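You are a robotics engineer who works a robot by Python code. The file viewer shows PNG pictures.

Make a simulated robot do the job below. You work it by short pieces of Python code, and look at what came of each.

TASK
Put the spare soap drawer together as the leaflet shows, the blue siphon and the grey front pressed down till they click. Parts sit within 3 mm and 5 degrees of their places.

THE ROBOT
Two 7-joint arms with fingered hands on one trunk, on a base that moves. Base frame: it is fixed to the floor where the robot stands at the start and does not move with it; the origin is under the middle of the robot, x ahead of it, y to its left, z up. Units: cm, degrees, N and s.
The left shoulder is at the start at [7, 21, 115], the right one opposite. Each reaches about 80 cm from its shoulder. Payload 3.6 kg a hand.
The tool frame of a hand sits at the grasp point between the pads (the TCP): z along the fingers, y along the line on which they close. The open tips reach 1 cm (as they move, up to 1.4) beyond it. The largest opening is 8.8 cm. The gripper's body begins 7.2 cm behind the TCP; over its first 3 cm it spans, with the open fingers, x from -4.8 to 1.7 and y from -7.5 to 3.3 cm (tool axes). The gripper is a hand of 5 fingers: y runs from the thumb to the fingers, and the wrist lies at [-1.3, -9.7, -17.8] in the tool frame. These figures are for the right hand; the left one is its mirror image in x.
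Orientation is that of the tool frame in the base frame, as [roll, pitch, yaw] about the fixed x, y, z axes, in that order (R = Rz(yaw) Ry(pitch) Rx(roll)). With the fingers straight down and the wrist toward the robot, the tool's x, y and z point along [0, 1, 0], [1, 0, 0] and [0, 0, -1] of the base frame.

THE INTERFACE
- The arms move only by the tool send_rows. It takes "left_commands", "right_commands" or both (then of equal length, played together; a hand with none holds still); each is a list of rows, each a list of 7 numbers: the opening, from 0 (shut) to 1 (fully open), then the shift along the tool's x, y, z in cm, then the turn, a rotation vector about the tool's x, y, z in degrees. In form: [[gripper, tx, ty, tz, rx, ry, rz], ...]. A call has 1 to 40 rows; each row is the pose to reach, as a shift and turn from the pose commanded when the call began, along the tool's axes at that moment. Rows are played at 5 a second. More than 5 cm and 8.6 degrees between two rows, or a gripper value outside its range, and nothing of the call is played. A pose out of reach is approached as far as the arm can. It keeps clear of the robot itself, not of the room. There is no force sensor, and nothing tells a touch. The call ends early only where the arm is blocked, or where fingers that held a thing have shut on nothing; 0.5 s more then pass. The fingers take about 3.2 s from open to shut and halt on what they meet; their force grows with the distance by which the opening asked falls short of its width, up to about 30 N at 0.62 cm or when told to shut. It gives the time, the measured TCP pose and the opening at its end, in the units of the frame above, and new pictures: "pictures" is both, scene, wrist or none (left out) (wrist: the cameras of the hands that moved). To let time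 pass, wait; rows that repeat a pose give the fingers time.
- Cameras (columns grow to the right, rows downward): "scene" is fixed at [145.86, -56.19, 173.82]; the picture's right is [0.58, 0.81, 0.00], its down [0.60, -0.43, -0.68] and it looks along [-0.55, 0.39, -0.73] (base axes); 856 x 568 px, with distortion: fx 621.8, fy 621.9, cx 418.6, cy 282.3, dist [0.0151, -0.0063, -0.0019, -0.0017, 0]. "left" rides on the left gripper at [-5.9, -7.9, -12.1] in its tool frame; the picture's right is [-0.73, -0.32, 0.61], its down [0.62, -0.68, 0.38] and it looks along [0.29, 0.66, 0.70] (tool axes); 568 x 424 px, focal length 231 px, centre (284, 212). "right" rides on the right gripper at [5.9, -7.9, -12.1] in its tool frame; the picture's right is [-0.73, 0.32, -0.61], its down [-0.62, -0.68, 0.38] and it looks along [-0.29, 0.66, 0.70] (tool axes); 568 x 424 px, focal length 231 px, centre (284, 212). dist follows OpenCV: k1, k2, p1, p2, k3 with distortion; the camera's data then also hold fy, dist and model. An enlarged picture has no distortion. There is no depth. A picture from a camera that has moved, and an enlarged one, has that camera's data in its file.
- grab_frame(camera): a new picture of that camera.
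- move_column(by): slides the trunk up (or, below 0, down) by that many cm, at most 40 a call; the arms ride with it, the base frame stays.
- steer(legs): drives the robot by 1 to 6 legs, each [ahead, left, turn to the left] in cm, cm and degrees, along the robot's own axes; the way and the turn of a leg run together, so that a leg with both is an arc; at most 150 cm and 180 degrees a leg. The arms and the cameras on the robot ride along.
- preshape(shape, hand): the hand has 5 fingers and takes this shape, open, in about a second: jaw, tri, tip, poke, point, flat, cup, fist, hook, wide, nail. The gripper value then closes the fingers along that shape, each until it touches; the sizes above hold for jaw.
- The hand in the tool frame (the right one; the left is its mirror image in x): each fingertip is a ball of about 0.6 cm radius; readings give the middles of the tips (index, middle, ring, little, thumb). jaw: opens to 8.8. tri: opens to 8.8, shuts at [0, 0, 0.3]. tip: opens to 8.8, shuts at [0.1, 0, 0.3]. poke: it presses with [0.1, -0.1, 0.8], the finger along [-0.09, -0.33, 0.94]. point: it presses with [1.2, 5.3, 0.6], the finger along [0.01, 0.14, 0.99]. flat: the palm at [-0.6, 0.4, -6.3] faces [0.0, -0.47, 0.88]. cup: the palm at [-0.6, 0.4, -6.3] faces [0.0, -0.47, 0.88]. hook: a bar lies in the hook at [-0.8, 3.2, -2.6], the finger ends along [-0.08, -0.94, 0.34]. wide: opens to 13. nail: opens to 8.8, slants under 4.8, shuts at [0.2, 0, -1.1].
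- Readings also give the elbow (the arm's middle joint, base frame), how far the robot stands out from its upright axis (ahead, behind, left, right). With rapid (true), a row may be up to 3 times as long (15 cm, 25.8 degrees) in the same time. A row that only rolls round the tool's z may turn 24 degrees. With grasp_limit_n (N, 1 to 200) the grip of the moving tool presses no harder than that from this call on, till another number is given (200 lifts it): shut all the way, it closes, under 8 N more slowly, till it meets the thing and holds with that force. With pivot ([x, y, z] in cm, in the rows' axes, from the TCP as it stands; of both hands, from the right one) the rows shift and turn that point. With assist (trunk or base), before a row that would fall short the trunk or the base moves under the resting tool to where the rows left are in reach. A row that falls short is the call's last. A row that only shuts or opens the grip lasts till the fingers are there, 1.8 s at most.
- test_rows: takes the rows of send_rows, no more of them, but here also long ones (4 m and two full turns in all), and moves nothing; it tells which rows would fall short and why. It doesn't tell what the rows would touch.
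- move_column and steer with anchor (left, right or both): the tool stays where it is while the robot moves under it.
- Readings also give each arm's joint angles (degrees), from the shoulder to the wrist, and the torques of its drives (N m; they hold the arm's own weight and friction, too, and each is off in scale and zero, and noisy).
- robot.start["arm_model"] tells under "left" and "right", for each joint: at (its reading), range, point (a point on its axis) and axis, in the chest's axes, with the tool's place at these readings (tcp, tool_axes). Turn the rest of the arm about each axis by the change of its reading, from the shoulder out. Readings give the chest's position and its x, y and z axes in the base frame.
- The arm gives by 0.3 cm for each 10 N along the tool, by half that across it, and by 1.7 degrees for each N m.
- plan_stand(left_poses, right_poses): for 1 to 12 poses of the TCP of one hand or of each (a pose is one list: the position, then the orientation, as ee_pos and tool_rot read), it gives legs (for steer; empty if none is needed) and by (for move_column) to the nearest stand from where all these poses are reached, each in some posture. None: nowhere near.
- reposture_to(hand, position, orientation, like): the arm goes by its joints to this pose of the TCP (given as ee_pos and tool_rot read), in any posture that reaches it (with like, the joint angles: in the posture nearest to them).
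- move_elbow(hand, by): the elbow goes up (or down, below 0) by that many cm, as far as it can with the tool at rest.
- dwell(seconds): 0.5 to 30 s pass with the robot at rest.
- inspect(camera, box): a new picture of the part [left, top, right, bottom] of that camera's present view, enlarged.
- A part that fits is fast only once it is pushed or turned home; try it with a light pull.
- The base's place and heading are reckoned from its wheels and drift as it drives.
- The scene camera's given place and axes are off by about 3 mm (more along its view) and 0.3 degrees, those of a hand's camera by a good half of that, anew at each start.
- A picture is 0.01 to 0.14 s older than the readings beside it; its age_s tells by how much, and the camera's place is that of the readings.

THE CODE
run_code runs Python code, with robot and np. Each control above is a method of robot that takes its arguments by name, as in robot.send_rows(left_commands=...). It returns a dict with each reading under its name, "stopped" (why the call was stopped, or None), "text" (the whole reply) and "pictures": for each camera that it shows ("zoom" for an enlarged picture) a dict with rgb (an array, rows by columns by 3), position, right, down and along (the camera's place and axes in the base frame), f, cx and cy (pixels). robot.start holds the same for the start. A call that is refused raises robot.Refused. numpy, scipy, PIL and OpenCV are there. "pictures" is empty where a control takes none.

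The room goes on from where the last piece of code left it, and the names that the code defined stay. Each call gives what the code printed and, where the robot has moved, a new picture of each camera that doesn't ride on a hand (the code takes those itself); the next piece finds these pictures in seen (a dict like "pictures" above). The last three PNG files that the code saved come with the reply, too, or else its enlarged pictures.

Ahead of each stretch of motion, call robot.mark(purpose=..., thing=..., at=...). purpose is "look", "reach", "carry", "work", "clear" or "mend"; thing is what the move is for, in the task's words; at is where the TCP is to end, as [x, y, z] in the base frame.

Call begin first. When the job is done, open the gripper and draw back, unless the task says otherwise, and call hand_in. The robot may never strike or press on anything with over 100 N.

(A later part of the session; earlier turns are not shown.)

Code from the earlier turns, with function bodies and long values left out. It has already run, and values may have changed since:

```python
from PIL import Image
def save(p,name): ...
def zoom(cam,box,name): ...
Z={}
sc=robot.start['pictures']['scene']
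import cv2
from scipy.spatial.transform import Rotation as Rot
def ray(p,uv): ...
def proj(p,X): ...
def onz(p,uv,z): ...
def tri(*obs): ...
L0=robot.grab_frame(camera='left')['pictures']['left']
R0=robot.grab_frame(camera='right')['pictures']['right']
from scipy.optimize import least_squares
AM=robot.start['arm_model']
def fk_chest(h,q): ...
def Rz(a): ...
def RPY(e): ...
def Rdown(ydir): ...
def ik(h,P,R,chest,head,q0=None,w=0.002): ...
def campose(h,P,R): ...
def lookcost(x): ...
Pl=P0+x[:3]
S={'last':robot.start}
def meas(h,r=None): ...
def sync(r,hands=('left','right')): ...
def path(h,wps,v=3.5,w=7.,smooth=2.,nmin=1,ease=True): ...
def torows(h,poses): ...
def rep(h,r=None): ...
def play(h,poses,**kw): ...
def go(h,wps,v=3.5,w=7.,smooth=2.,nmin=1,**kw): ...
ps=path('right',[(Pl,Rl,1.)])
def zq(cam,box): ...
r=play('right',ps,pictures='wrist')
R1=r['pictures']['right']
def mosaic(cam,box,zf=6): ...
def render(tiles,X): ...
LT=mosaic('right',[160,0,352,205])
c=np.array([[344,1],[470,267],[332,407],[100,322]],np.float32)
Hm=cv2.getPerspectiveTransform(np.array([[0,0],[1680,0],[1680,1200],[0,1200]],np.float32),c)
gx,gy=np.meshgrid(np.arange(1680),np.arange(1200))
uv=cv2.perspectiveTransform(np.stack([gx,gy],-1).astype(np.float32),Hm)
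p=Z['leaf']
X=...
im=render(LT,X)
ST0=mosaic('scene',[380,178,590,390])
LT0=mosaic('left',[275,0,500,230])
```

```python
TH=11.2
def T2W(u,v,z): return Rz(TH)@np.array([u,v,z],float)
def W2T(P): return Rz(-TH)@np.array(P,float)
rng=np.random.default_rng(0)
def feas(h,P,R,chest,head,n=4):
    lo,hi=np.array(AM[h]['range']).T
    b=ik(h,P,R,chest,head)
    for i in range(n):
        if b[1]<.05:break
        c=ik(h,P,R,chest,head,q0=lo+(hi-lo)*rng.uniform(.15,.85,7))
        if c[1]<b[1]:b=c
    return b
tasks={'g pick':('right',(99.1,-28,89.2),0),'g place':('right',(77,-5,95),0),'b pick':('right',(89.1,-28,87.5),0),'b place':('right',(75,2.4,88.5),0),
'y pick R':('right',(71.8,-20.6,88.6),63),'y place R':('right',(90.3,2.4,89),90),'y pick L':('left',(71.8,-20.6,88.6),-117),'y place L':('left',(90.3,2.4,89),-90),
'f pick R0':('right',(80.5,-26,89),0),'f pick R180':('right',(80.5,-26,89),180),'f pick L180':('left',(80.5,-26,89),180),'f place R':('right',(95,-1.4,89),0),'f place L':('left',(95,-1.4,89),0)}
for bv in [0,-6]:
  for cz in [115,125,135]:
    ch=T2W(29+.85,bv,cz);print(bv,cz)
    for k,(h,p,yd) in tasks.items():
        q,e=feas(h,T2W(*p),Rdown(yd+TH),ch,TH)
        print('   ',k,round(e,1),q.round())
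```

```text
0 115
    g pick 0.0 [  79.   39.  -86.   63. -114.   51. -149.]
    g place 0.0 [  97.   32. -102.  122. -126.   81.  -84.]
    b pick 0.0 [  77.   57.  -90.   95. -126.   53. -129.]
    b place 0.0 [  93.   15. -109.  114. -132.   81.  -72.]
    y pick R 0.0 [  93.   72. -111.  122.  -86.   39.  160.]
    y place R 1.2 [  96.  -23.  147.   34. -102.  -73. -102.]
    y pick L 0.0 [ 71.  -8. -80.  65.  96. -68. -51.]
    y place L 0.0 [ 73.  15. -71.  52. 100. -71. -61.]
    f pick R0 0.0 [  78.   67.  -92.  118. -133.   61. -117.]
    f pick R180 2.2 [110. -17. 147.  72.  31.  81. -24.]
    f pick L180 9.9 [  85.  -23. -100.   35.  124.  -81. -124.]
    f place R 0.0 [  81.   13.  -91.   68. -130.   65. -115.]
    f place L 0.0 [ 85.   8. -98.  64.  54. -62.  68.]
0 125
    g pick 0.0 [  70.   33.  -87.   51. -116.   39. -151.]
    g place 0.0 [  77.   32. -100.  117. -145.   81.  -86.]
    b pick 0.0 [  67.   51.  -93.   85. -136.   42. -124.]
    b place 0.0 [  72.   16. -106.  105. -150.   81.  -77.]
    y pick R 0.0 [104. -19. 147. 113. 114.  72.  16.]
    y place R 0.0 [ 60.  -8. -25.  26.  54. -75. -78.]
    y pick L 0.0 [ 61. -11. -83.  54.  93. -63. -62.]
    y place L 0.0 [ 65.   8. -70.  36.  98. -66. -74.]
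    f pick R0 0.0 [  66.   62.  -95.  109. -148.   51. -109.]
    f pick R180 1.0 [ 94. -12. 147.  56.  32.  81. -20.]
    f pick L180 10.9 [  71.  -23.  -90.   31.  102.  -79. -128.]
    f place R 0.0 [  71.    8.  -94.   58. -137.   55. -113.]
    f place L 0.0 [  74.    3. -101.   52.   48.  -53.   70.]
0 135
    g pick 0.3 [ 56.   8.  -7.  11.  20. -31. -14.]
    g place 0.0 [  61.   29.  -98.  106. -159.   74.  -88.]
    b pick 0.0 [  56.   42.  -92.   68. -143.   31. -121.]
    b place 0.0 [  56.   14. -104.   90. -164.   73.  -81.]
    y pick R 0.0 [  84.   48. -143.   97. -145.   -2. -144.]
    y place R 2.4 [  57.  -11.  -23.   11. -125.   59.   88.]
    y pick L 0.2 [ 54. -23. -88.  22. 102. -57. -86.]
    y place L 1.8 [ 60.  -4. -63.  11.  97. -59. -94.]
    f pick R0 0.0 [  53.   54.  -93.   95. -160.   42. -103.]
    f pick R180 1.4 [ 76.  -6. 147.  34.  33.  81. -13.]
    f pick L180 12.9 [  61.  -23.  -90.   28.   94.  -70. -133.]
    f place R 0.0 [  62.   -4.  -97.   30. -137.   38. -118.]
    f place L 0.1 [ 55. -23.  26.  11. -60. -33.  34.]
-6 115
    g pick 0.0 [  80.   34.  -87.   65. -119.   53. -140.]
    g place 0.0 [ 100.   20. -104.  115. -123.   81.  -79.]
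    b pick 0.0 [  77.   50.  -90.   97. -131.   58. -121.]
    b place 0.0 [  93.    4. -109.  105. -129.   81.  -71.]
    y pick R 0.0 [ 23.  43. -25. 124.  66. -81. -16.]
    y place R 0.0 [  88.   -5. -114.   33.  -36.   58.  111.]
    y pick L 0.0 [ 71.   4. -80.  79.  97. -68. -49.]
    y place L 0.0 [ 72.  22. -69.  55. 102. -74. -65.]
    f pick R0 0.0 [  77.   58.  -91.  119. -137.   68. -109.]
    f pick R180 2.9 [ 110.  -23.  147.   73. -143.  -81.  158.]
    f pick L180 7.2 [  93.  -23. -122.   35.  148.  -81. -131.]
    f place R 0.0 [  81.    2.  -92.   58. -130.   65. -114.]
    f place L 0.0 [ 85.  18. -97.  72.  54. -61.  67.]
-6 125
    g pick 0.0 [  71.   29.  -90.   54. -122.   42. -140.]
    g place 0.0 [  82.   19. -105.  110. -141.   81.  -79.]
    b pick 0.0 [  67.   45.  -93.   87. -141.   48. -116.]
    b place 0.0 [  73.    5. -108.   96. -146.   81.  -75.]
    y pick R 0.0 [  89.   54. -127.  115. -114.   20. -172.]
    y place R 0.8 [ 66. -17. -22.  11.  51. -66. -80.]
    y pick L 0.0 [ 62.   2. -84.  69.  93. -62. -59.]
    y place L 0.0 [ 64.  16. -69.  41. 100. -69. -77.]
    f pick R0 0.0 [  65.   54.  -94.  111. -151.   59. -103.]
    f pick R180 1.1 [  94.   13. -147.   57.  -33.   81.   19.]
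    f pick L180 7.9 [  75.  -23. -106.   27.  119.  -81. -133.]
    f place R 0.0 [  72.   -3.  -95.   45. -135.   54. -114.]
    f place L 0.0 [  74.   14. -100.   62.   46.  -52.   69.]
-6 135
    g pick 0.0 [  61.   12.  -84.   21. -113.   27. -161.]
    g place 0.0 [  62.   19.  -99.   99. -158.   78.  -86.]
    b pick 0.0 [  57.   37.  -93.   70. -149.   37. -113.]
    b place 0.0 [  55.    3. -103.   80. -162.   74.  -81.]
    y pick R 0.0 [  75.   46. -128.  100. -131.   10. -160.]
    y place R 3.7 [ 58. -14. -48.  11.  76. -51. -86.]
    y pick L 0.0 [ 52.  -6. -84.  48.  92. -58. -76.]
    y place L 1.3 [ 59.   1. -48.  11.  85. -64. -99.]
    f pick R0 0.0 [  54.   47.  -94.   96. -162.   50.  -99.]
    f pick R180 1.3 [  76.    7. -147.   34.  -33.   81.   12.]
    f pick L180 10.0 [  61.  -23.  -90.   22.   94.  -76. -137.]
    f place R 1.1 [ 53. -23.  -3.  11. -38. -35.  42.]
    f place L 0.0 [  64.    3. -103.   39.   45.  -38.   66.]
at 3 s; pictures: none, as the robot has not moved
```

```python
print([onz(Z['base2'],uv,25)[:2] for uv in [(261,417),(314,456),(275,480),(95,152),(124,95),(184,55),(150,43),(190,28)]])
print([onz(R1,uv,20)[:2] for uv in [(0,423),(0,380),(60,423)]],[onz(R0,uv,20)[:2] for uv in [(0,423),(200,423)]],[onz(L0,uv,20)[:2] for uv in [(567,423),(400,423)]])
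print('sink',onz(sc,(655,70),85),'paper stand',onz(sc,(447,175),0),'rug',onz(sc,(368,235),0),onz(sc,(450,180),0),onz(L0,(510,380),0),onz(L0,(550,423),0),onz(L0,(447,423),0))
qn=np.array([85,20,-120,80,-110,60,-90.])
tasks={'g pick':((99.1,-28,89.2),0),'g place':((77,-5,95),0),'b place':((75,2.4,92),0),
'y pick':((71.8,-20.6,88.6),-117),'y over':((90.3,2.4,95),-90),'y place':((90.3,2.4,89),-90),
'f pick':((80.5,-26,89),180),'f lift':((80.5,-26,92),180),'f place':((95,-1.4,89),0)}
for ho in [0,15,30,45]:
  bu=58.4-2.3-(15*np.cos(np.radians(ho))+11*np.sin(np.radians(ho))+11.7)
  for sv in [-20,-14,-8]:
    for cz in [120,127]:
      bv=sv-(Rz(ho)@[7.5,-21,0])[1]
      ch=T2W(bu,bv,cz)+Rz(TH+ho)@[.85,.3,0]
      print(ho,round(bu,1),round(bv,1),cz,{k:round(float(ik('right',T2W(*p),Rdown(yd+TH),ch,TH+ho,q0=qn+np.array([0,0,0,0,.4,0,.6])*abs(yd))[1]),1) for k,(p,yd) in tasks.items()})
```

```text
[array([ 11.69, -19.22]), array([ 16.01, -18.12]), array([ 16.33, -20.66]), array([-13.35, -17.85]), array([-16.92, -14.32]), array([-18.07,  -9.78]), array([-20.29, -11.02]), array([-20.11,  -8.41])]
[array([ 25.14, -38.92]), array([ 34.34, -36.24]), array([ 21.  , -51.42])] [array([ 25.2 , -12.13]), array([ 38.38, -59.03])] [array([24.19, 14.13]), array([35.06, 52.97])]
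sink [51.56 93.5  85.  ] paper stand [-31.21  86.23   0.  ] rug [-18.4  35.8   0. ] [-27.54  85.13   0.  ] [32.68 18.38  0.  ] [21.18 17.45  0.  ] [28.72 44.41  0.  ]
0 29.4 1.0 120 {'g pick': 0.0, 'g place': 0.0, 'b place': 0.0, 'y pick': 0.0, 'y over': 3.3, 'y place': 3.0, 'f pick': 1.9, 'f lift': 2.5, 'f place': 0.0}
0 29.4 1.0 127 {'g pick': 0.0, 'g place': 0.0, 'b place': 0.0, 'y pick': 0.0, 'y over': 3.0, 'y place': 3.3, 'f pick': 1.1, 'f lift': 1.4, 'f place': 0.0}
0 29.4 7.0 120 {'g pick': 0.0, 'g place': 0.0, 'b place': 0.0, 'y pick': 0.0, 'y over': 1.9, 'y place': 1.5, 'f pick': 2.6, 'f lift': 3.3, 'f place': 0.0}
0 29.4 7.0 127 {'g pick': 0.0, 'g place': 0.0, 'b place': 0.0, 'y pick': 0.0, 'y over': 1.5, 'y place': 1.5, 'f pick': 1.6, 'f lift': 2.0, 'f place': 0.0}
0 29.4 13.0 120 {'g pick': 0.9, 'g place': 0.0, 'b place': 0.0, 'y pick': 0.5, 'y over': 0.8, 'y place': 0.3, 'f pick': 3.5, 'f lift': 4.2, 'f place': 0.0}
0 29.4 13.0 127 {'g pick': 1.8, 'g place': 0.0, 'b place': 0.0, 'y pick': 0.0, 'y over': 0.2, 'y place': 0.0, 'f pick': 2.3, 'f lift': 2.7, 'f place': 0.0}
15 27.1 -1.7 120 {'g pick': 0.0, 'g place': 0.0, 'b place': 0.0, 'y pick': 0.0, 'y over': 2.9, 'y place': 2.3, 'f pick': 1.6, 'f lift': 2.5, 'f place': 0.0}
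15 27.1 -1.7 127 {'g pick': 0.0, 'g place': 0.0, 'b place': 0.0, 'y pick': 0.0, 'y over': 2.2, 'y place': 2.1, 'f pick': 0.1, 'f lift': 0.6, 'f place': 0.0}
15 27.1 4.3 120 {'g pick': 0.0, 'g place': 0.0, 'b place': 0.0, 'y pick': 2.3, 'y over': 1.8, 'y place': 1.0, 'f pick': 2.6, 'f lift': 3.8, 'f place': 0.0}
15 27.1 4.3 127 {'g pick': 0.0, 'g place': 0.0, 'b place': 0.0, 'y pick': 0.0, 'y over': 0.9, 'y place': 0.5, 'f pick': 0.7, 'f lift': 1.3, 'f place': 0.0}
15 27.1 10.3 120 {'g pick': 0.0, 'g place': 0.0, 'b place': 0.0, 'y pick': 4.1, 'y over': 1.0, 'y place': 0.0, 'f pick': 3.6, 'f lift': 5.1, 'f place': 0.0}
15 27.1 10.3 127 {'g pick': 0.6, 'g place': 0.0, 'b place': 0.0, 'y pick': 0.0, 'y over': 0.0, 'y place': 0.0, 'f pick': 1.4, 'f lift': 2.1, 'f place': 0.0}
30 25.9 -5.6 120 {'g pick': 0.0, 'g place': 0.0, 'b place': 0.0, 'y pick': 3.0, 'y over': 2.9, 'y place': 1.8, 'f pick': 2.2, 'f lift': 3.9, 'f place': 0.0}
30 25.9 -5.6 127 {'g pick': 0.0, 'g place': 0.0, 'b place': 0.0, 'y pick': 0.0, 'y over': 1.7, 'y place': 1.1, 'f pick': 0.0, 'f lift': 0.2, 'f place': 0.0}
30 25.9 0.4 120 {'g pick': 0.0, 'g place': 0.0, 'b place': 0.0, 'y pick': 5.7, 'y over': 2.2, 'y place': 0.8, 'f pick': 3.9, 'f lift': 6.1, 'f place': 0.0}
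30 25.9 0.4 127 {'g pick': 0.0, 'g place': 0.0, 'b place': 0.0, 'y pick': 0.2, 'y over': 0.6, 'y place': 0.0, 'f pick': 0.0, 'f lift': 1.4, 'f place': 0.0}
30 25.9 6.4 120 {'g pick': 0.0, 'g place': 0.0, 'b place': 0.0, 'y pick': 7.7, 'y over': 2.1, 'y place': 0.2, 'f pick': 5.4, 'f lift': 7.7, 'f place': 0.0}
30 25.9 6.4 127 {'g pick': 0.0, 'g place': 0.0, 'b place': 0.0, 'y pick': 1.6, 'y over': 0.0, 'y place': 0.0, 'f pick': 0.7, 'f lift': 2.5, 'f place': 0.0}
45 26.0 -10.5 120 {'g pick': 0.0, 'g place': 0.6, 'b place': 0.0, 'y pick': 5.7, 'y over': 3.5, 'y place': 1.8, 'f pick': 0.0, 'f lift': 0.0, 'f place': 0.0}
45 26.0 -10.5 127 {'g pick': 0.0, 'g place': 0.0, 'b place': 0.0, 'y pick': 0.0, 'y over': 1.5, 'y place': 0.4, 'f pick': 0.0, 'f lift': 1.6, 'f place': 0.0}
45 26.0 -4.5 120 {'g pick': 0.0, 'g place': 0.3, 'b place': 0.2, 'y pick': 8.4, 'y over': 3.7, 'y place': 1.3, 'f pick': 0.0, 'f lift': 0.0, 'f place': 0.0}
45 26.0 -4.5 127 {'g pick': 0.0, 'g place': 0.0, 'b place': 0.0, 'y pick': 2.0, 'y over': 1.0, 'y place': 0.0, 'f pick': 0.1, 'f lift': 0.0, 'f place': 0.0}
45 26.0 1.5 120 {'g pick': 0.0, 'g place': 1.2, 'b place': 1.3, 'y pick': 0.0, 'y over': 4.7, 'y place': 1.5, 'f pick': 0.0, 'f lift': 0.0, 'f place': 0.0}
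45 26.0 1.5 127 {'g pick': 0.0, 'g place': 0.0, 'b place': 0.0, 'y pick': 0.0, 'y over': 1.1, 'y place': 0.0, 'f pick': 0.0, 'f lift': 0.0, 'f place': 0.0}
at 3 s; pictures: none, as the robot has not moved
```

```python
qL=np.array([65,8,-70,50,98,-66,-70.]);qF=np.array([94,13,-140,57,-33,75,19.])
tasks={'g pick':('right',(99.1,-28,89.2),0,qn),'g over':('right',(77,-5,96),0,qn),'b over':('right',(75,2.4,94),0,qn),
'y pick':('left',(71.8,-20.6,88.6),-117,qL),'y lift':('left',(71.8,-20.6,96),-117,qL),'y place':('left',(90.3,2.4,89),-90,qL),
'f pick':('right',(80.5,-26,89),180,qF),'f lift':('right',(80.5,-26,92.5),180,qF),'f place':('right',(95,-1.4,89),0,qn)}
for ho,bu in [(0,32),(8,31),(14,30.2)]:
  for bv in [-6,-3,0]:
    for cz in [124,129]:
      ch=T2W(bu,bv,cz)+Rz(TH+ho)@[.85,.3,0]
      o={k:ik(h,T2W(*p),Rdown(yd+TH),ch,TH+ho,q0=q) for k,(h,p,yd,q) in tasks.items()}
      print(ho,bu,bv,cz,{k:round(float(e),1) for k,(q,e) in o.items() if e>.05},o['f pick'][0].round(),o['y place'][0][3].round(),o['g pick'][0][3].round())
```

```text
0 32 -6 124 {'f lift': 0.3} [  97.   17. -146.   65.  -35.   81.   22.] 59.0 68.0
0 32 -6 129 {} [  89.   14. -146.   57.  -36.   79.   19.] 50.0 61.0
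0 32 -3 124 {'f pick': 0.1, 'f lift': 0.5} [  97.   20. -147.   66.  -37.   81.   19.] 58.0 67.0
0 32 -3 129 {} [  89.   17. -147.   57.  -37.   80.   16.] 48.0 60.0
0 32 0 124 {'f pick': 0.3, 'f lift': 0.8} [  98.   24. -147.   66.  -39.   81.   17.] 56.0 66.0
0 32 0 129 {'f lift': 0.1} [  89.   20. -147.   56.  -38.   80.   14.] 46.0 58.0
8 31 -6 124 {} [  99.   29. -147.   72.  -38.   78.   24.] 35.0 74.0
8 31 -6 129 {'y place': 0.3} [  91.   26. -147.   65.  -37.   76.   21.] 11.0 67.0
8 31 -3 124 {'f lift': 0.3} [  99.   32. -147.   72.  -41.   79.   22.] 32.0 73.0
8 31 -3 129 {'y place': 0.5} [  91.   29. -147.   64.  -39.   77.   18.] 11.0 66.0
8 31 0 124 {'f lift': 0.7} [  99.   36. -147.   71.  -43.   81.   19.] 27.0 72.0
8 31 0 129 {'y pick': 0.6, 'y place': 0.8} [  91.   32. -147.   63.  -41.   78.   16.] 11.0 64.0
14 30.2 -6 124 {'y place': 1.2} [ 101.   38. -147.   76.  -41.   78.   25.] 11.0 78.0
14 30.2 -6 129 {'y place': 2.4} [  92.   35. -147.   69.  -40.   74.   22.] 11.0 71.0
14 30.2 -3 124 {'y pick': 0.7, 'y place': 1.5, 'f lift': 0.3} [ 101.   42. -147.   76.  -44.   79.   23.] 11.0 77.0
14 30.2 -3 129 {'y pick': 1.5, 'y lift': 0.4, 'y place': 2.6} [  92.   38. -147.   68.  -42.   75.   19.] 11.0 70.0
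14 30.2 0 124 {'y pick': 2.4, 'y lift': 1.7, 'y place': 1.8, 'f lift': 0.9} [ 101.   45. -147.   75.  -46.   80.   20.] 11.0 75.0
14 30.2 0 129 {'y pick': 3.2, 'y lift': 2.2, 'y place': 2.9} [  92.   41. -147.   67.  -44.   76.   17.] 11.0 68.0
at 3 s; pictures: none, as the robot has not moved
```

```python
robot.mark(purpose='reach',thing='green flap of the soap drawer',at=[102.7,-8.0,89.2])
r=robot.move_column(by=13);sync(r);print(r['stopped'],r['chest position'])
LT1=mosaic('left',[300,30,500,240]);
r=robot.steer(legs=[[32.6,-2.8,12.5]]);sync(r);print(r['text'])
L2=robot.grab_frame(camera='left')['pictures']['left'];R2=robot.grab_frame(camera='right')['pictures']['right'];save(L2,'a.png');save(R2,'b.png')
```

```text
None [0.36, 0.07, 127.96]
t: 7.5
left_ee_pos: [78.94, 33.69, 122.42]
left_tool_rot: [180.0, 0.0, 102.9]
left_gripper_width: 8.77
left_shape: jaw
left_fingertips: [[-0.48, 4.91, 0.19], [0.91, 5.06, 0.27], [2.28, 4.99, -0.02], [3.62, 4.85, -1.72], [-0.08, -5.02, 0.1]]
left_joint angles: [106.8, 57.8, -87.4, 113.8, 74.2, -81.1, 57.0]
left_joint torques: [12.15, -2.49, 4.69, -2.1, -0.41, 0.48, 0.27]
left_elbow: [46.95, 50.64, 133.52]
right_ee_pos: [85.67, -9.87, 120.62]
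right_tool_rot: [169.3, 22.1, 70.4]
right_gripper_width: 8.76
right_shape: jaw
right_fingertips: [[0.48, 4.85, 0.25], [-0.93, 5.02, 0.35], [-2.31, 5.05, 0.0], [-3.67, 4.76, -1.63], [-0.05, -4.95, 0.17]]
right_joint angles: [145.9, 22.8, -141.6, 118.1, -95.7, 81.1, -80.7]
right_joint torques: [9.59, -0.71, 3.41, -3.37, -0.43, 0.24, 0.0]
right_elbow: [64.19, -24.2, 150.87]
trunk travel left (down, up): [-81.6, 12.4]
robot x, y, heading: [33.02, 1.49, 12.8]
stands out: [58.8, 26.7, 52.1, 38.4]
chest position: [32.85, 1.07, 128.01]
chest axes: [[0.9748, 0.2231, -0.0014], [-0.2231, 0.9748, -0.0004], [0.0013, 0.0007, 1.0]]
at 8 s; pictures: scene, a.png, b.png
```

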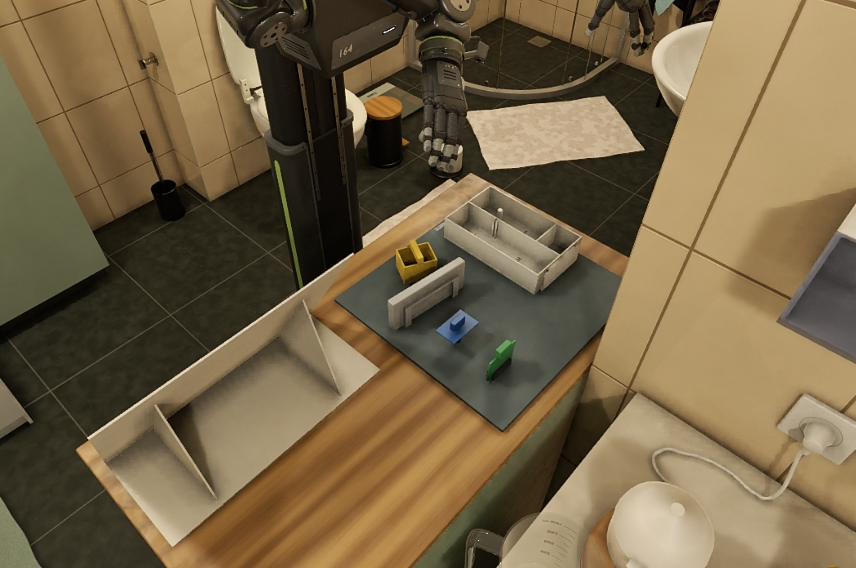

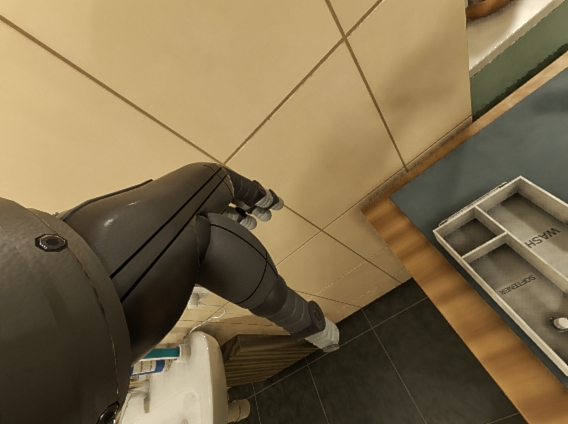

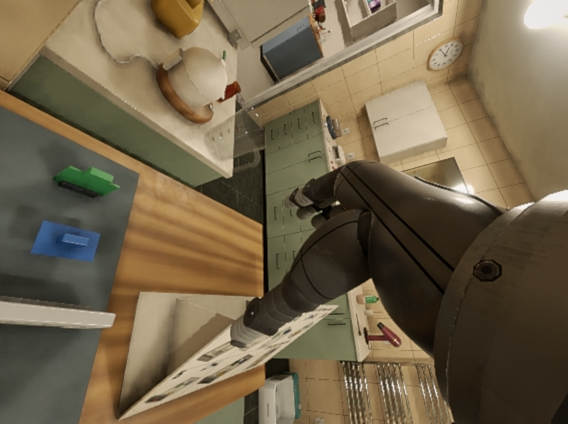

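```python
class View:
    def __init__(s,name,cam,epoch,tiles,tool=None):
        s.name,s.cam,s.epoch,s.tiles,s.tool=name,cam,epoch,tiles,tool
        p=tiles[0];s.P0=np.array(p['position'],float)
        s.R0=Rot.from_matrix(np.array([p['right'],p['down'],p['along']]).T).as_matrix();s.P,s.R=s.P0,s.R0
    def n(s,X):
        c=(np.asarray(X)-s.P)@s.R;return c[...,:2]/np.maximum(c[...,2:],1e-3)
    def sample(s,xy):
        sh=xy.shape[:2];acc=np.zeros(sh+(3,));ws=np.zeros(sh)
        for p in s.tiles:
            u=(p['cx']+p['f']*xy[...,0]).astype(np.float32);v=(p['cy']+p['f']*xy[...,1]).astype(np.float32);H,Wd=p['rgb'].shape[:2]
            w=np.clip(np.minimum(np.minimum(u,Wd-1-u),np.minimum(v,H-1-v))-1,0,20)*(p['f']/1000)**4
            if w.max()<=0: continue
            acc+=cv2.remap(np.asarray(p['rgb']).astype(np.float32),u,v,cv2.INTER_CUBIC)*w[...,None];ws+=w
        return acc/np.maximum(ws,1e-9)[...,None]
    def virt(s,C,span,size=(900,700),up=(0,0,1)):
        a=np.array(C)-s.P;d=np.linalg.norm(a);a/=d;r=np.cross(a,up);r/=np.linalg.norm(r);dn=np.cross(a,r)
        f=size[0]/span*d;gx,gy=np.meshgrid(np.arange(size[0])-size[0]/2,np.arange(size[1])-size[1]/2)
        X=s.P+a+gx[...,None]/f*r+gy[...,None]/f*dn
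        return dict(rgb=np.clip(s.sample(s.n(X)),0,255).astype(np.uint8),position=s.P.copy(),right=r,down=dn,along=a,f=f,cx=size[0]/2,cy=size[1]/2,view=s,Rv=s.R.copy())
def tonorm(p,uv):
    o,d=ray(p,uv);R=p['Rv'] if 'Rv' in p else np.array([p['right'],p['down'],p['along']]).T
    c=d@R;return c[:2]/c[2]
V={}
V['S0']=View('S0','scene',0,ST0);V['L0']=View('L0','left',0,LT0);V['L1']=View('L1','left',0,LT1);V['R0']=View('R0','right',0,[Z['r_parts'],Z['r_tray']])
V['L2']=View('L2','left',1,mosaic('left',[425,170,568,390]));V['R2']=View('R2','right',1,mosaic('right',[0,155,130,335]))
VV={}
VV['a']=V['R2'].virt([95,-9,85],22,(900,900));save(VV['a'],'a.png')
VV['b']=V['L2'].virt([82,15,87],26,(1000,1000),up=(1,.2,0));save(VV['b'],'b.png')
VV['c']=V['R0'].virt([82,0,86],50,(1400,800));save(VV['c'],'c.png')
```

```text
at 8 s; pictures: a.png, b.png, c.png
```

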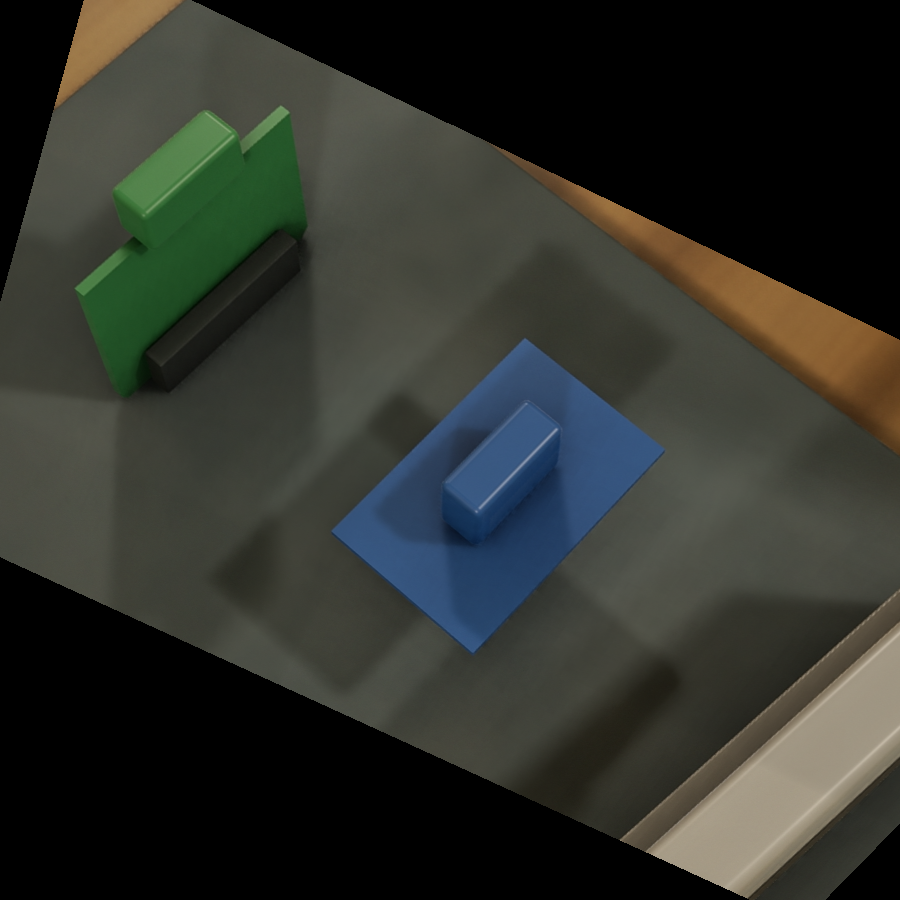

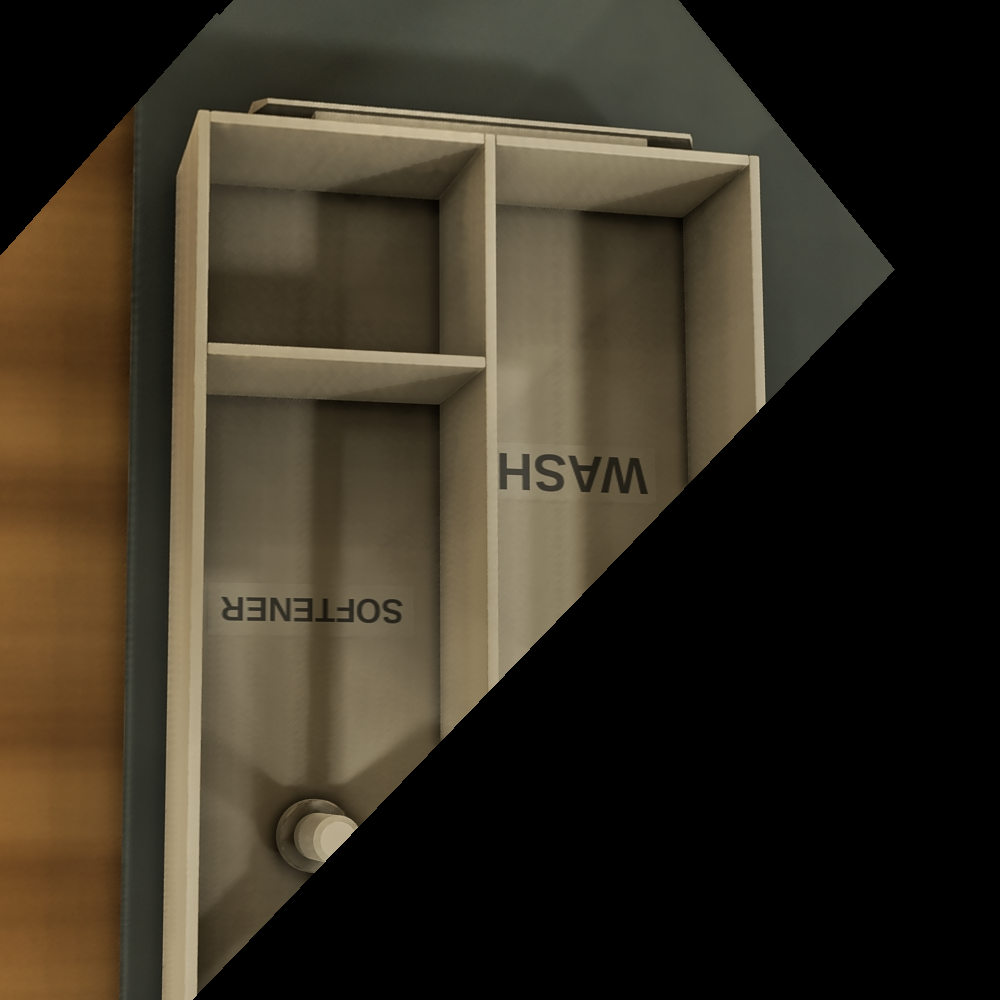

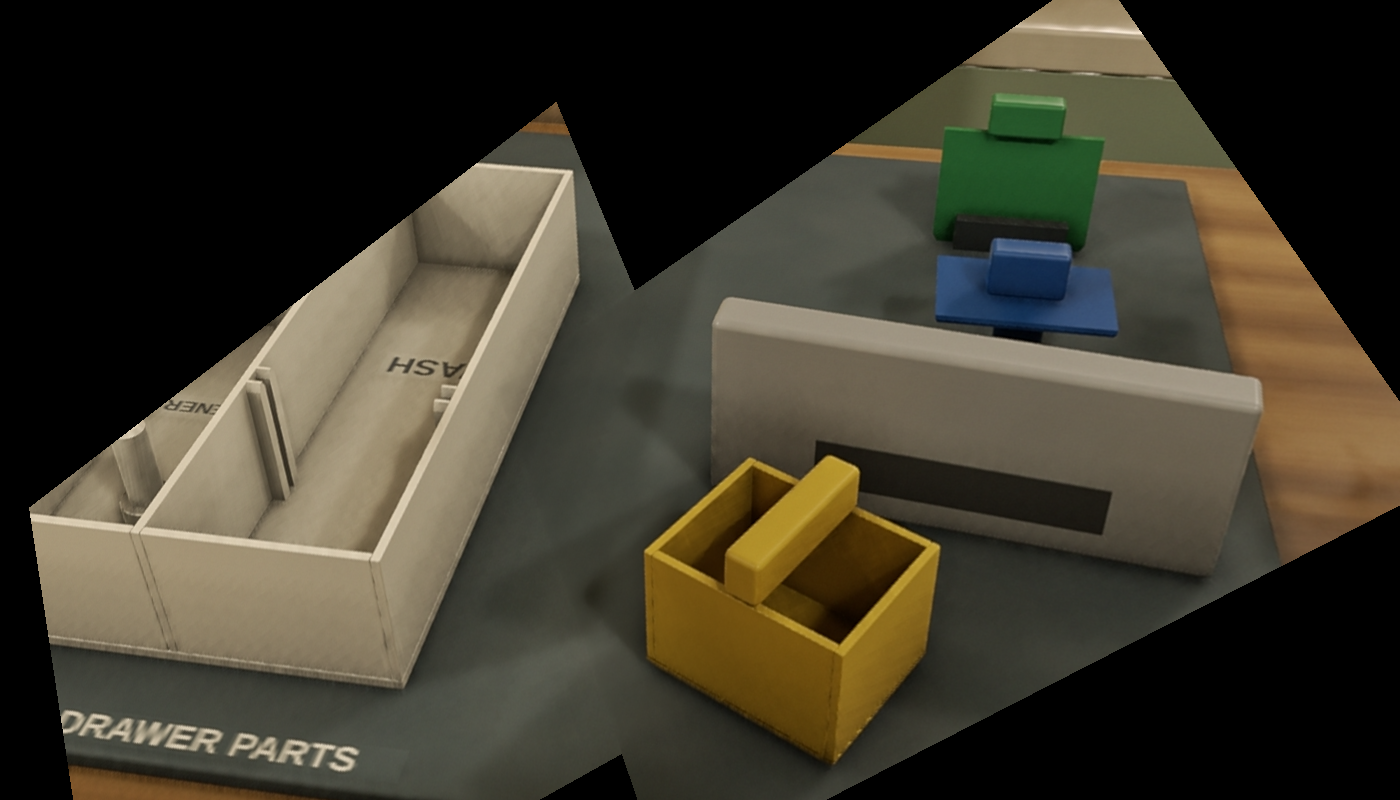

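```python
PAR={};SIG={};PRI={}
def addp(k,v,s): PAR[k]=np.array(v,float);PRI[k]=np.array(v,float);SIG[k]=np.ones(len(v))*np.array(s,float)
addp('cam_scene',[0]*6,[.3,.3,.6,.3,.3,.3]);addp('cam_left',[0]*6,[.17,.17,.25,.18,.18,.18]);addp('cam_right',[0]*6,[.17,.17,.25,.18,.18,.18]);addp('odo',[0]*6,[1,1,.05,.08,.08,1])
addp('mat',[82.45],1)
addp('tray',[79.8,14.5,11.2],3);addp('d_tray',[24,15,5.4],.5)
addp('green',[102.7,-8,11.2],3);addp('d_green',[.4,6.9,5.8],.3)
addp('blue',[92.9,-10,11.2],3);addp('d_blue',[4.4,6.8,4],.3)
addp('yellow',[74.4,-6.1,-16],3);addp('d_yellow',[5.4,6.8,5.1],.3)
def xf(R,t): T=np.eye(4);T[:3,:3]=R;T[:3,3]=t;return T
def d6(x): return xf(cv2.Rodrigues(np.radians(np.array(x[3:],float)))[0],x[:3])
def app(T,X): return np.asarray(X)@T[:3,:3].T+T[:3,3]
def viewT(v,P=PAR):
    T=xf(v.R0,v.P0)@d6(P['cam_'+v.cam])
    if 'v_'+v.name in P: T=T@d6(P['v_'+v.name])
    if v.epoch==0: T=d6(P['odo'])@T
    return T
def objT(o,P=PAR):
    x=P[o]
    if len(x)==3: return xf(cv2.Rodrigues(np.radians([0,0,x[2]]))[0],[x[0],x[1],P['mat'][0]])
    return BASE[o]@d6(x)
BASE={}
def upd():
    for v in V.values(): T=viewT(v);v.P,v.R=T[:3,3],T[:3,:3]
def regview(v):
    V[v.name]=v
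    if v.cam!='scene': addp('v_'+v.name,[0]*6,[.05,.05,.05,.1,.1,.1])
    upd();return v
for v in list(V.values()): regview(v)
PO=[];EO={}
def corner(o,sx,sy,sz): return lambda P:P['d_'+o]*np.array([sx/2,sy/2,sz])
def addpts(vn,p,o,lst):
    for s,uv in lst: PO.append((vn,o,corner(o,*s),tonorm(p,uv),.0005 if vn[0]=='S' else .0012))
addpts('S0',Z['s_tray'],'tray',[((-1,-1,1),(104,188)),((-1,1,1),(319,36)),((1,1,1),(754,280)),((1,-1,1),(547,460)),((-1,-1,0),(101,279)),((1,-1,0),(528,551))])
addpts('L0',Z['l0'],'tray',[((-1,-1,1),(460,149)),((-1,1,1),(247,377)),((1,1,1),(40,199)),((1,-1,1),(175,37)),((-1,-1,0),(480,208)),((-1,1,0),(287,411))])
addpts('R0',VV['c'],'tray',[((-1,-1,1),(383,561)),((1,-1,1),(573,170)),((-1,-1,0),(404,688)),((1,-1,0),(579,280))])
addpts('L2',VV['b'],'tray',[((1,1,1),(198,110)),((1,-1,1),(759,156)),((1,1,0),(177,176))])
addpts('S0',Z['s_bg'],'green',[((1,1,1),(645,266)),((-1,1,1),(637,261)),((1,-1,1),(478,423)),((-1,-1,1),(470,417))])
addpts('R2',VV['a'],'green',[((1,1,1),(75,289)),((-1,1,1),(82,295)),((1,-1,1),(282,106)),((-1,-1,1),(289,111))])
addpts('R0',VV['c'],'green',[((-1,1,1),(945,130)),((-1,-1,1),(1104,140))])
addpts('S0',Z['s_bg'],'blue',[((-1,1,1),(278,63)),((1,1,1),(399,148)),((1,-1,1),(236,290)),((-1,-1,1),(114,203))])
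addpts('R2',VV['a'],'blue',[((1,1,1),(332,531)),((1,-1,1),(526,338)),((-1,-1,1),(664,451)),((-1,1,1),(473,652))])
addpts('R0',VV['c'],'blue',[((1,1,1),(938,256)),((1,-1,1),(1110,268)),((-1,-1,1),(1118,331)),((-1,1,1),(936,317))])
addpts('L0',Z['l1'],'blue',[((-1,1,1),(196,188)),((1,1,1),(141,182)),((-1,-1,1),(278,91))])
addpts('S0',Z['s_front'],'yellow',[((-1,-1,1),(208,97)),((-1,1,1),(389,55)),((1,1,1),(441,154)),((1,-1,1),(256,199))])
addpts('L0',Z['l1'],'yellow',[((-1,-1,1),(507,241)),((-1,1,1),(337,336)),((1,1,1),(282,279)),((1,-1,1),(436,183))])
addpts('R0',VV['c'],'yellow',[((-1,1,1),(644,549)),((-1,-1,1),(838,654)),((1,-1,1),(940,544)),((1,1,1),(750,457))])
def resid(P,po,eo):
    Ti={};To={};out=[]
    def cam(vn,o,X):
        if vn not in Ti: Ti[vn]=np.linalg.inv(viewT(V[vn],P))
        if o not in To: To[o]=objT(o,P)
        return app(Ti[vn]@To[o],X)
    for vn,o,f,xy,s in po:
        c=cam(vn,o,f(P));out.append((c[:2]/c[2]-xy)/s)
    for vn,o,f,xy,s in eo:
        c=cam(vn,o,f(P));a,b=c[:,:2]/c[:,2:];d=b-a;n=np.array([-d[1],d[0]])/np.hypot(*d);out.append((xy-a)@n/s)
    return np.concatenate(out) if out else np.zeros(0)
def solve(keys=None,filt=None,show=None):
    keys=keys or list(PAR);ix=np.cumsum([0]+[len(PAR[k]) for k in keys])
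    po=[o for o in PO if not filt or filt(o)];eo=[o for l in EO.values() for o in l if not filt or filt(o)]
    pr=np.concatenate([PRI[k] for k in keys]);sg=np.concatenate([SIG[k] for k in keys])
    def un(x):
        P=dict(PAR);P.update({k:x[ix[i]:ix[i+1]] for i,k in enumerate(keys)});return P
    def f(x):
        r=resid(un(x),po,eo);r=np.sign(r)*np.sqrt(4*np.log1p(r*r/4));return np.r_[r,(x-pr)/sg]
    s=least_squares(f,np.concatenate([PAR[k] for k in keys]),x_scale=sg,max_nfev=15)
    PAR.update(un(s.x));upd();r=resid(PAR,po,eo)
    sd=np.sqrt(np.diag(np.linalg.inv(s.jac.T@s.jac)))
    print('n',len(r),'rms',round(float(np.sqrt(np.mean(r**2))),2),'med',round(float(np.median(abs(r))),2),'max',round(float(abs(r).max()),1))
    for i,k in enumerate(keys):
        if (show is None and not k.startswith('v_')) or (show and k in show): print(' ',k,PAR[k],'+-',sd[ix[i]:ix[i+1]])
solve()
def ortho(v,o,x0,x1,y0,y1,z,s=50):
    gy,gx=np.meshgrid(y1-np.arange(int((y1-y0)*s))/s,x1-np.arange(int((x1-x0)*s))/s)
    X=app(objT(o),np.stack([gx,gy,gx*0+z],-1));return np.clip(v.sample(v.n(X)),0,255).astype(np.uint8)
H=PAR['d_tray'][2]
Image.fromarray(np.hstack([ortho(V[k],'tray',-13,14,-8,8,H,36) for k in ['S0','L1','L2']])).save('a.png')
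```

```text
n 112 rms 0.79 med 0.27 max 4.5
  cam_scene [-0.06 -0.05 -0.33  0.18 -0.17 -0.31] +- [0.24 0.25 0.47 0.12 0.11 0.15]
  cam_left [ 0.04  0.02  0.29 -0.02 -0.05  0.06] +- [0.14 0.14 0.16 0.13 0.13 0.12]
  cam_right [ 0.05  0.01 -0.13 -0.09  0.03 -0.07] +- [0.13 0.13 0.16 0.12 0.13 0.13]
  odo [ 0.37  0.04  0.   -0.01  0.02  0.46] +- [0.19 0.3  0.05 0.07 0.06 0.17]
  mat [82.73] +- [0.23]
  tray [79.44 15.25 11.67] +- [0.17 0.16 0.19]
  d_tray [23.96 14.99  5.42] +- [0.1  0.07 0.05]
  green [102.77  -6.89  11.71] +- [0.18 0.17 0.33]
  d_green [0.25 6.94 5.58] +- [0.04 0.04 0.07]
  blue [92.81 -9.   11.78] +- [0.17 0.17 0.25]
  d_blue [4.4  6.79 3.74] +- [0.03 0.04 0.06]
  yellow [ 74.42  -5.28 -15.84] +- [0.17 0.18 0.3 ]
  d_yellow [5.46 6.8  5.  ] +- [0.04 0.04 0.06]
at 8 s; pictures: a.png
```

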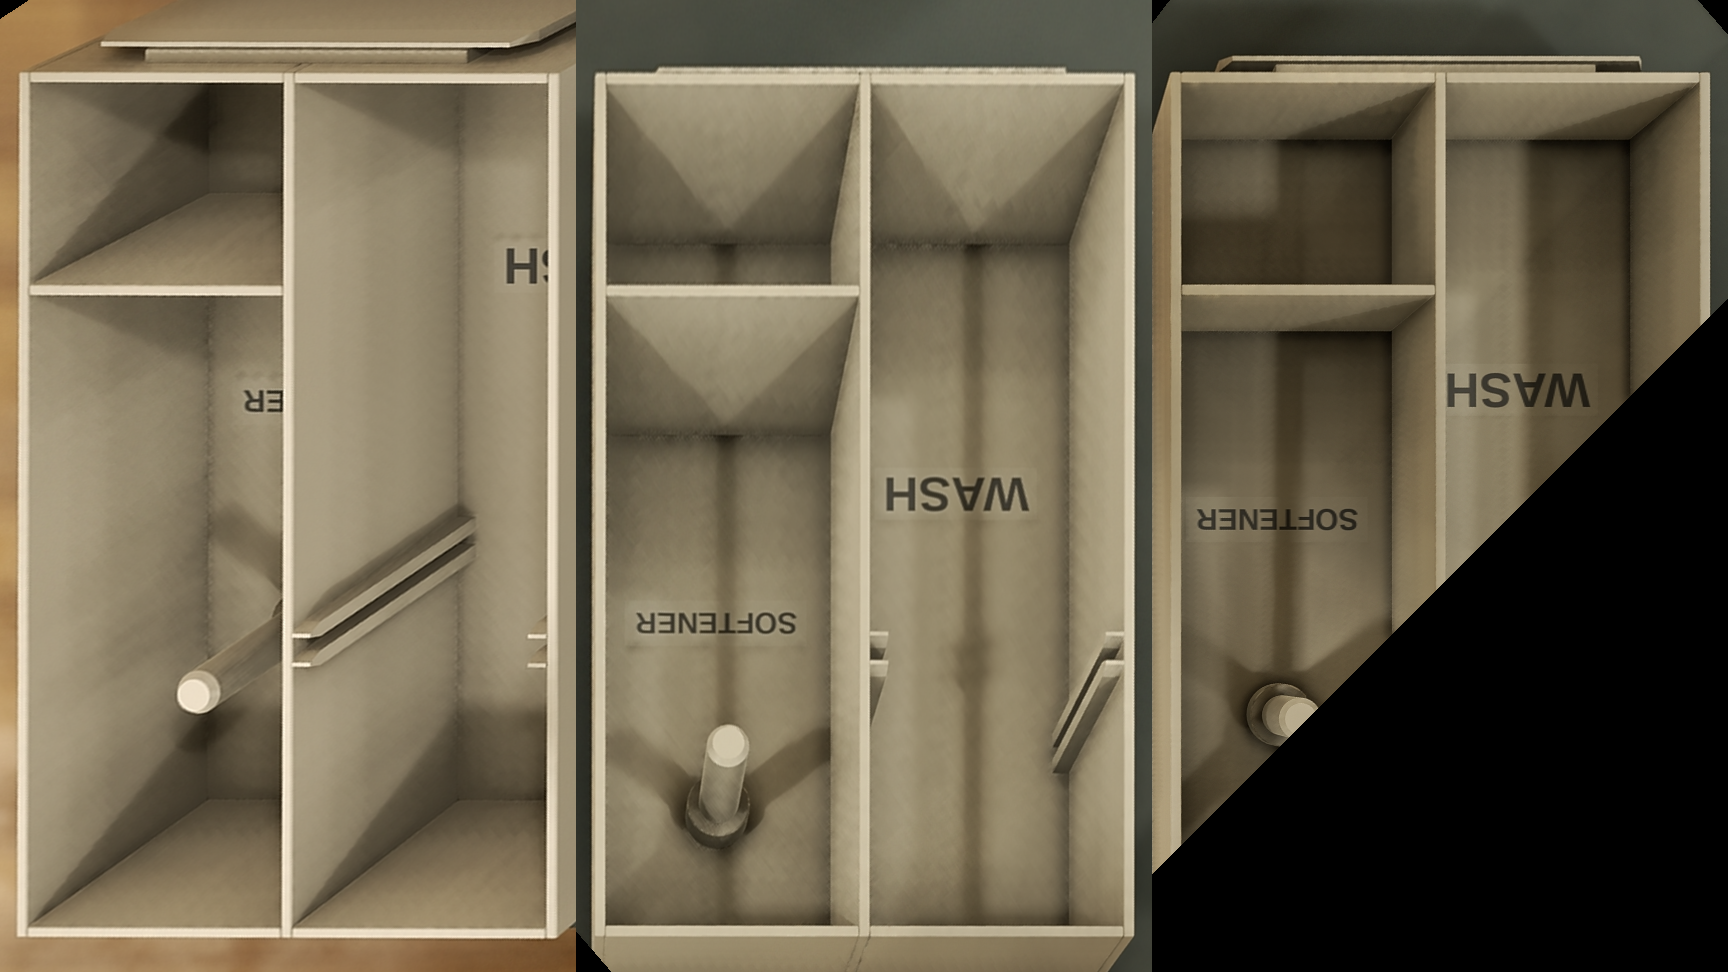

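```python
PRI['d_tray'][:]=[24,15,5.4];SIG['d_tray'][:]=.015
PRI['d_blue'][:2]=[4.4,6.8];SIG['d_blue'][:2]=.03;PRI['d_green'][0]=.3;SIG['d_green'][0]=.02
solve(show=['mat','tray','green','d_green','blue','d_blue'])
def plane(v,T,O,ex,ey,a0,a1,b0,b1,s=60,grid=1.,gain=1.):
    ga,gb=np.meshgrid(a0+np.arange(int((a1-a0)*s))/s,b1-np.arange(int((b1-b0)*s))/s)
    X=app(T,np.array(O,float)+ga[...,None]*np.array(ex,float)+gb[...,None]*np.array(ey,float))
    im=np.ascontiguousarray(np.clip(v.sample(v.n(X))*gain,0,255).astype(np.uint8))
    if grid:
        for a in np.arange(np.ceil(a0/grid)*grid,a1,grid):
            cv2.putText(im,'%g'%a,(int((a-a0)*s)+2,12),0,.4,(255,255,0),1)
            for b in np.arange(np.ceil(b0/grid)*grid,b1,grid):
                cv2.drawMarker(im,(int(round((a-a0)*s)),int(round((b1-b)*s))),(255,0,0),cv2.MARKER_CROSS,5,1)
        for b in np.arange(np.ceil(b0/grid)*grid,b1,grid): cv2.putText(im,'%g'%b,(2,int((b1-b)*s)-2),0,.4,(255,255,0),1)
    return im
def sv(ims,name):
    h=max(i.shape[0] for i in ims);Image.fromarray(np.hstack([np.pad(i,((0,h-i.shape[0]),(0,0),(0,0))) for i in ims])).save(name)
sv([plane(V['S0'],objT('green'),[.15,0,0],[0,1,0],[0,0,1],-4,4,-1,9),plane(V['S0'],objT('green'),[.6,0,0],[0,1,0],[0,0,1],-4,4,-1,9),plane(V['R0'],objT('green'),[-.15,0,0],[0,-1,0],[0,0,1],-4,4,-1,9)],'a.png')
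sv([plane(V['S0'],objT('blue'),[.6,0,0],[0,1,0],[0,0,1],-4,4,-1,9),plane(V['R0'],objT('blue'),[-.6,0,0],[0,-1,0],[0,0,1],-4,4,-1,9),plane(V['L0'],objT('blue'),[0,0,0],[-.7,-.7,0],[0,0,1],-4,4,-1,9)],'b.png')
VV['f']=V['S0'].virt([84,-9,86],20,(1300,1100));save(VV['f'],'c.png')
```

```text
n 112 rms 0.8 med 0.33 max 4.5
  mat [82.72] +- [0.16]
  tray [79.45 15.25 11.67] +- [0.17 0.16 0.19]
  green [102.79  -6.91  11.71] +- [0.17 0.16 0.34]
  d_green [0.29 6.94 5.57] +- [0.02 0.03 0.06]
  blue [92.83 -9.02 11.78] +- [0.17 0.15 0.25]
  d_blue [4.4  6.8  3.73] +- [0.02 0.02 0.05]
at 8 s; pictures: a.png, b.png, c.png
```

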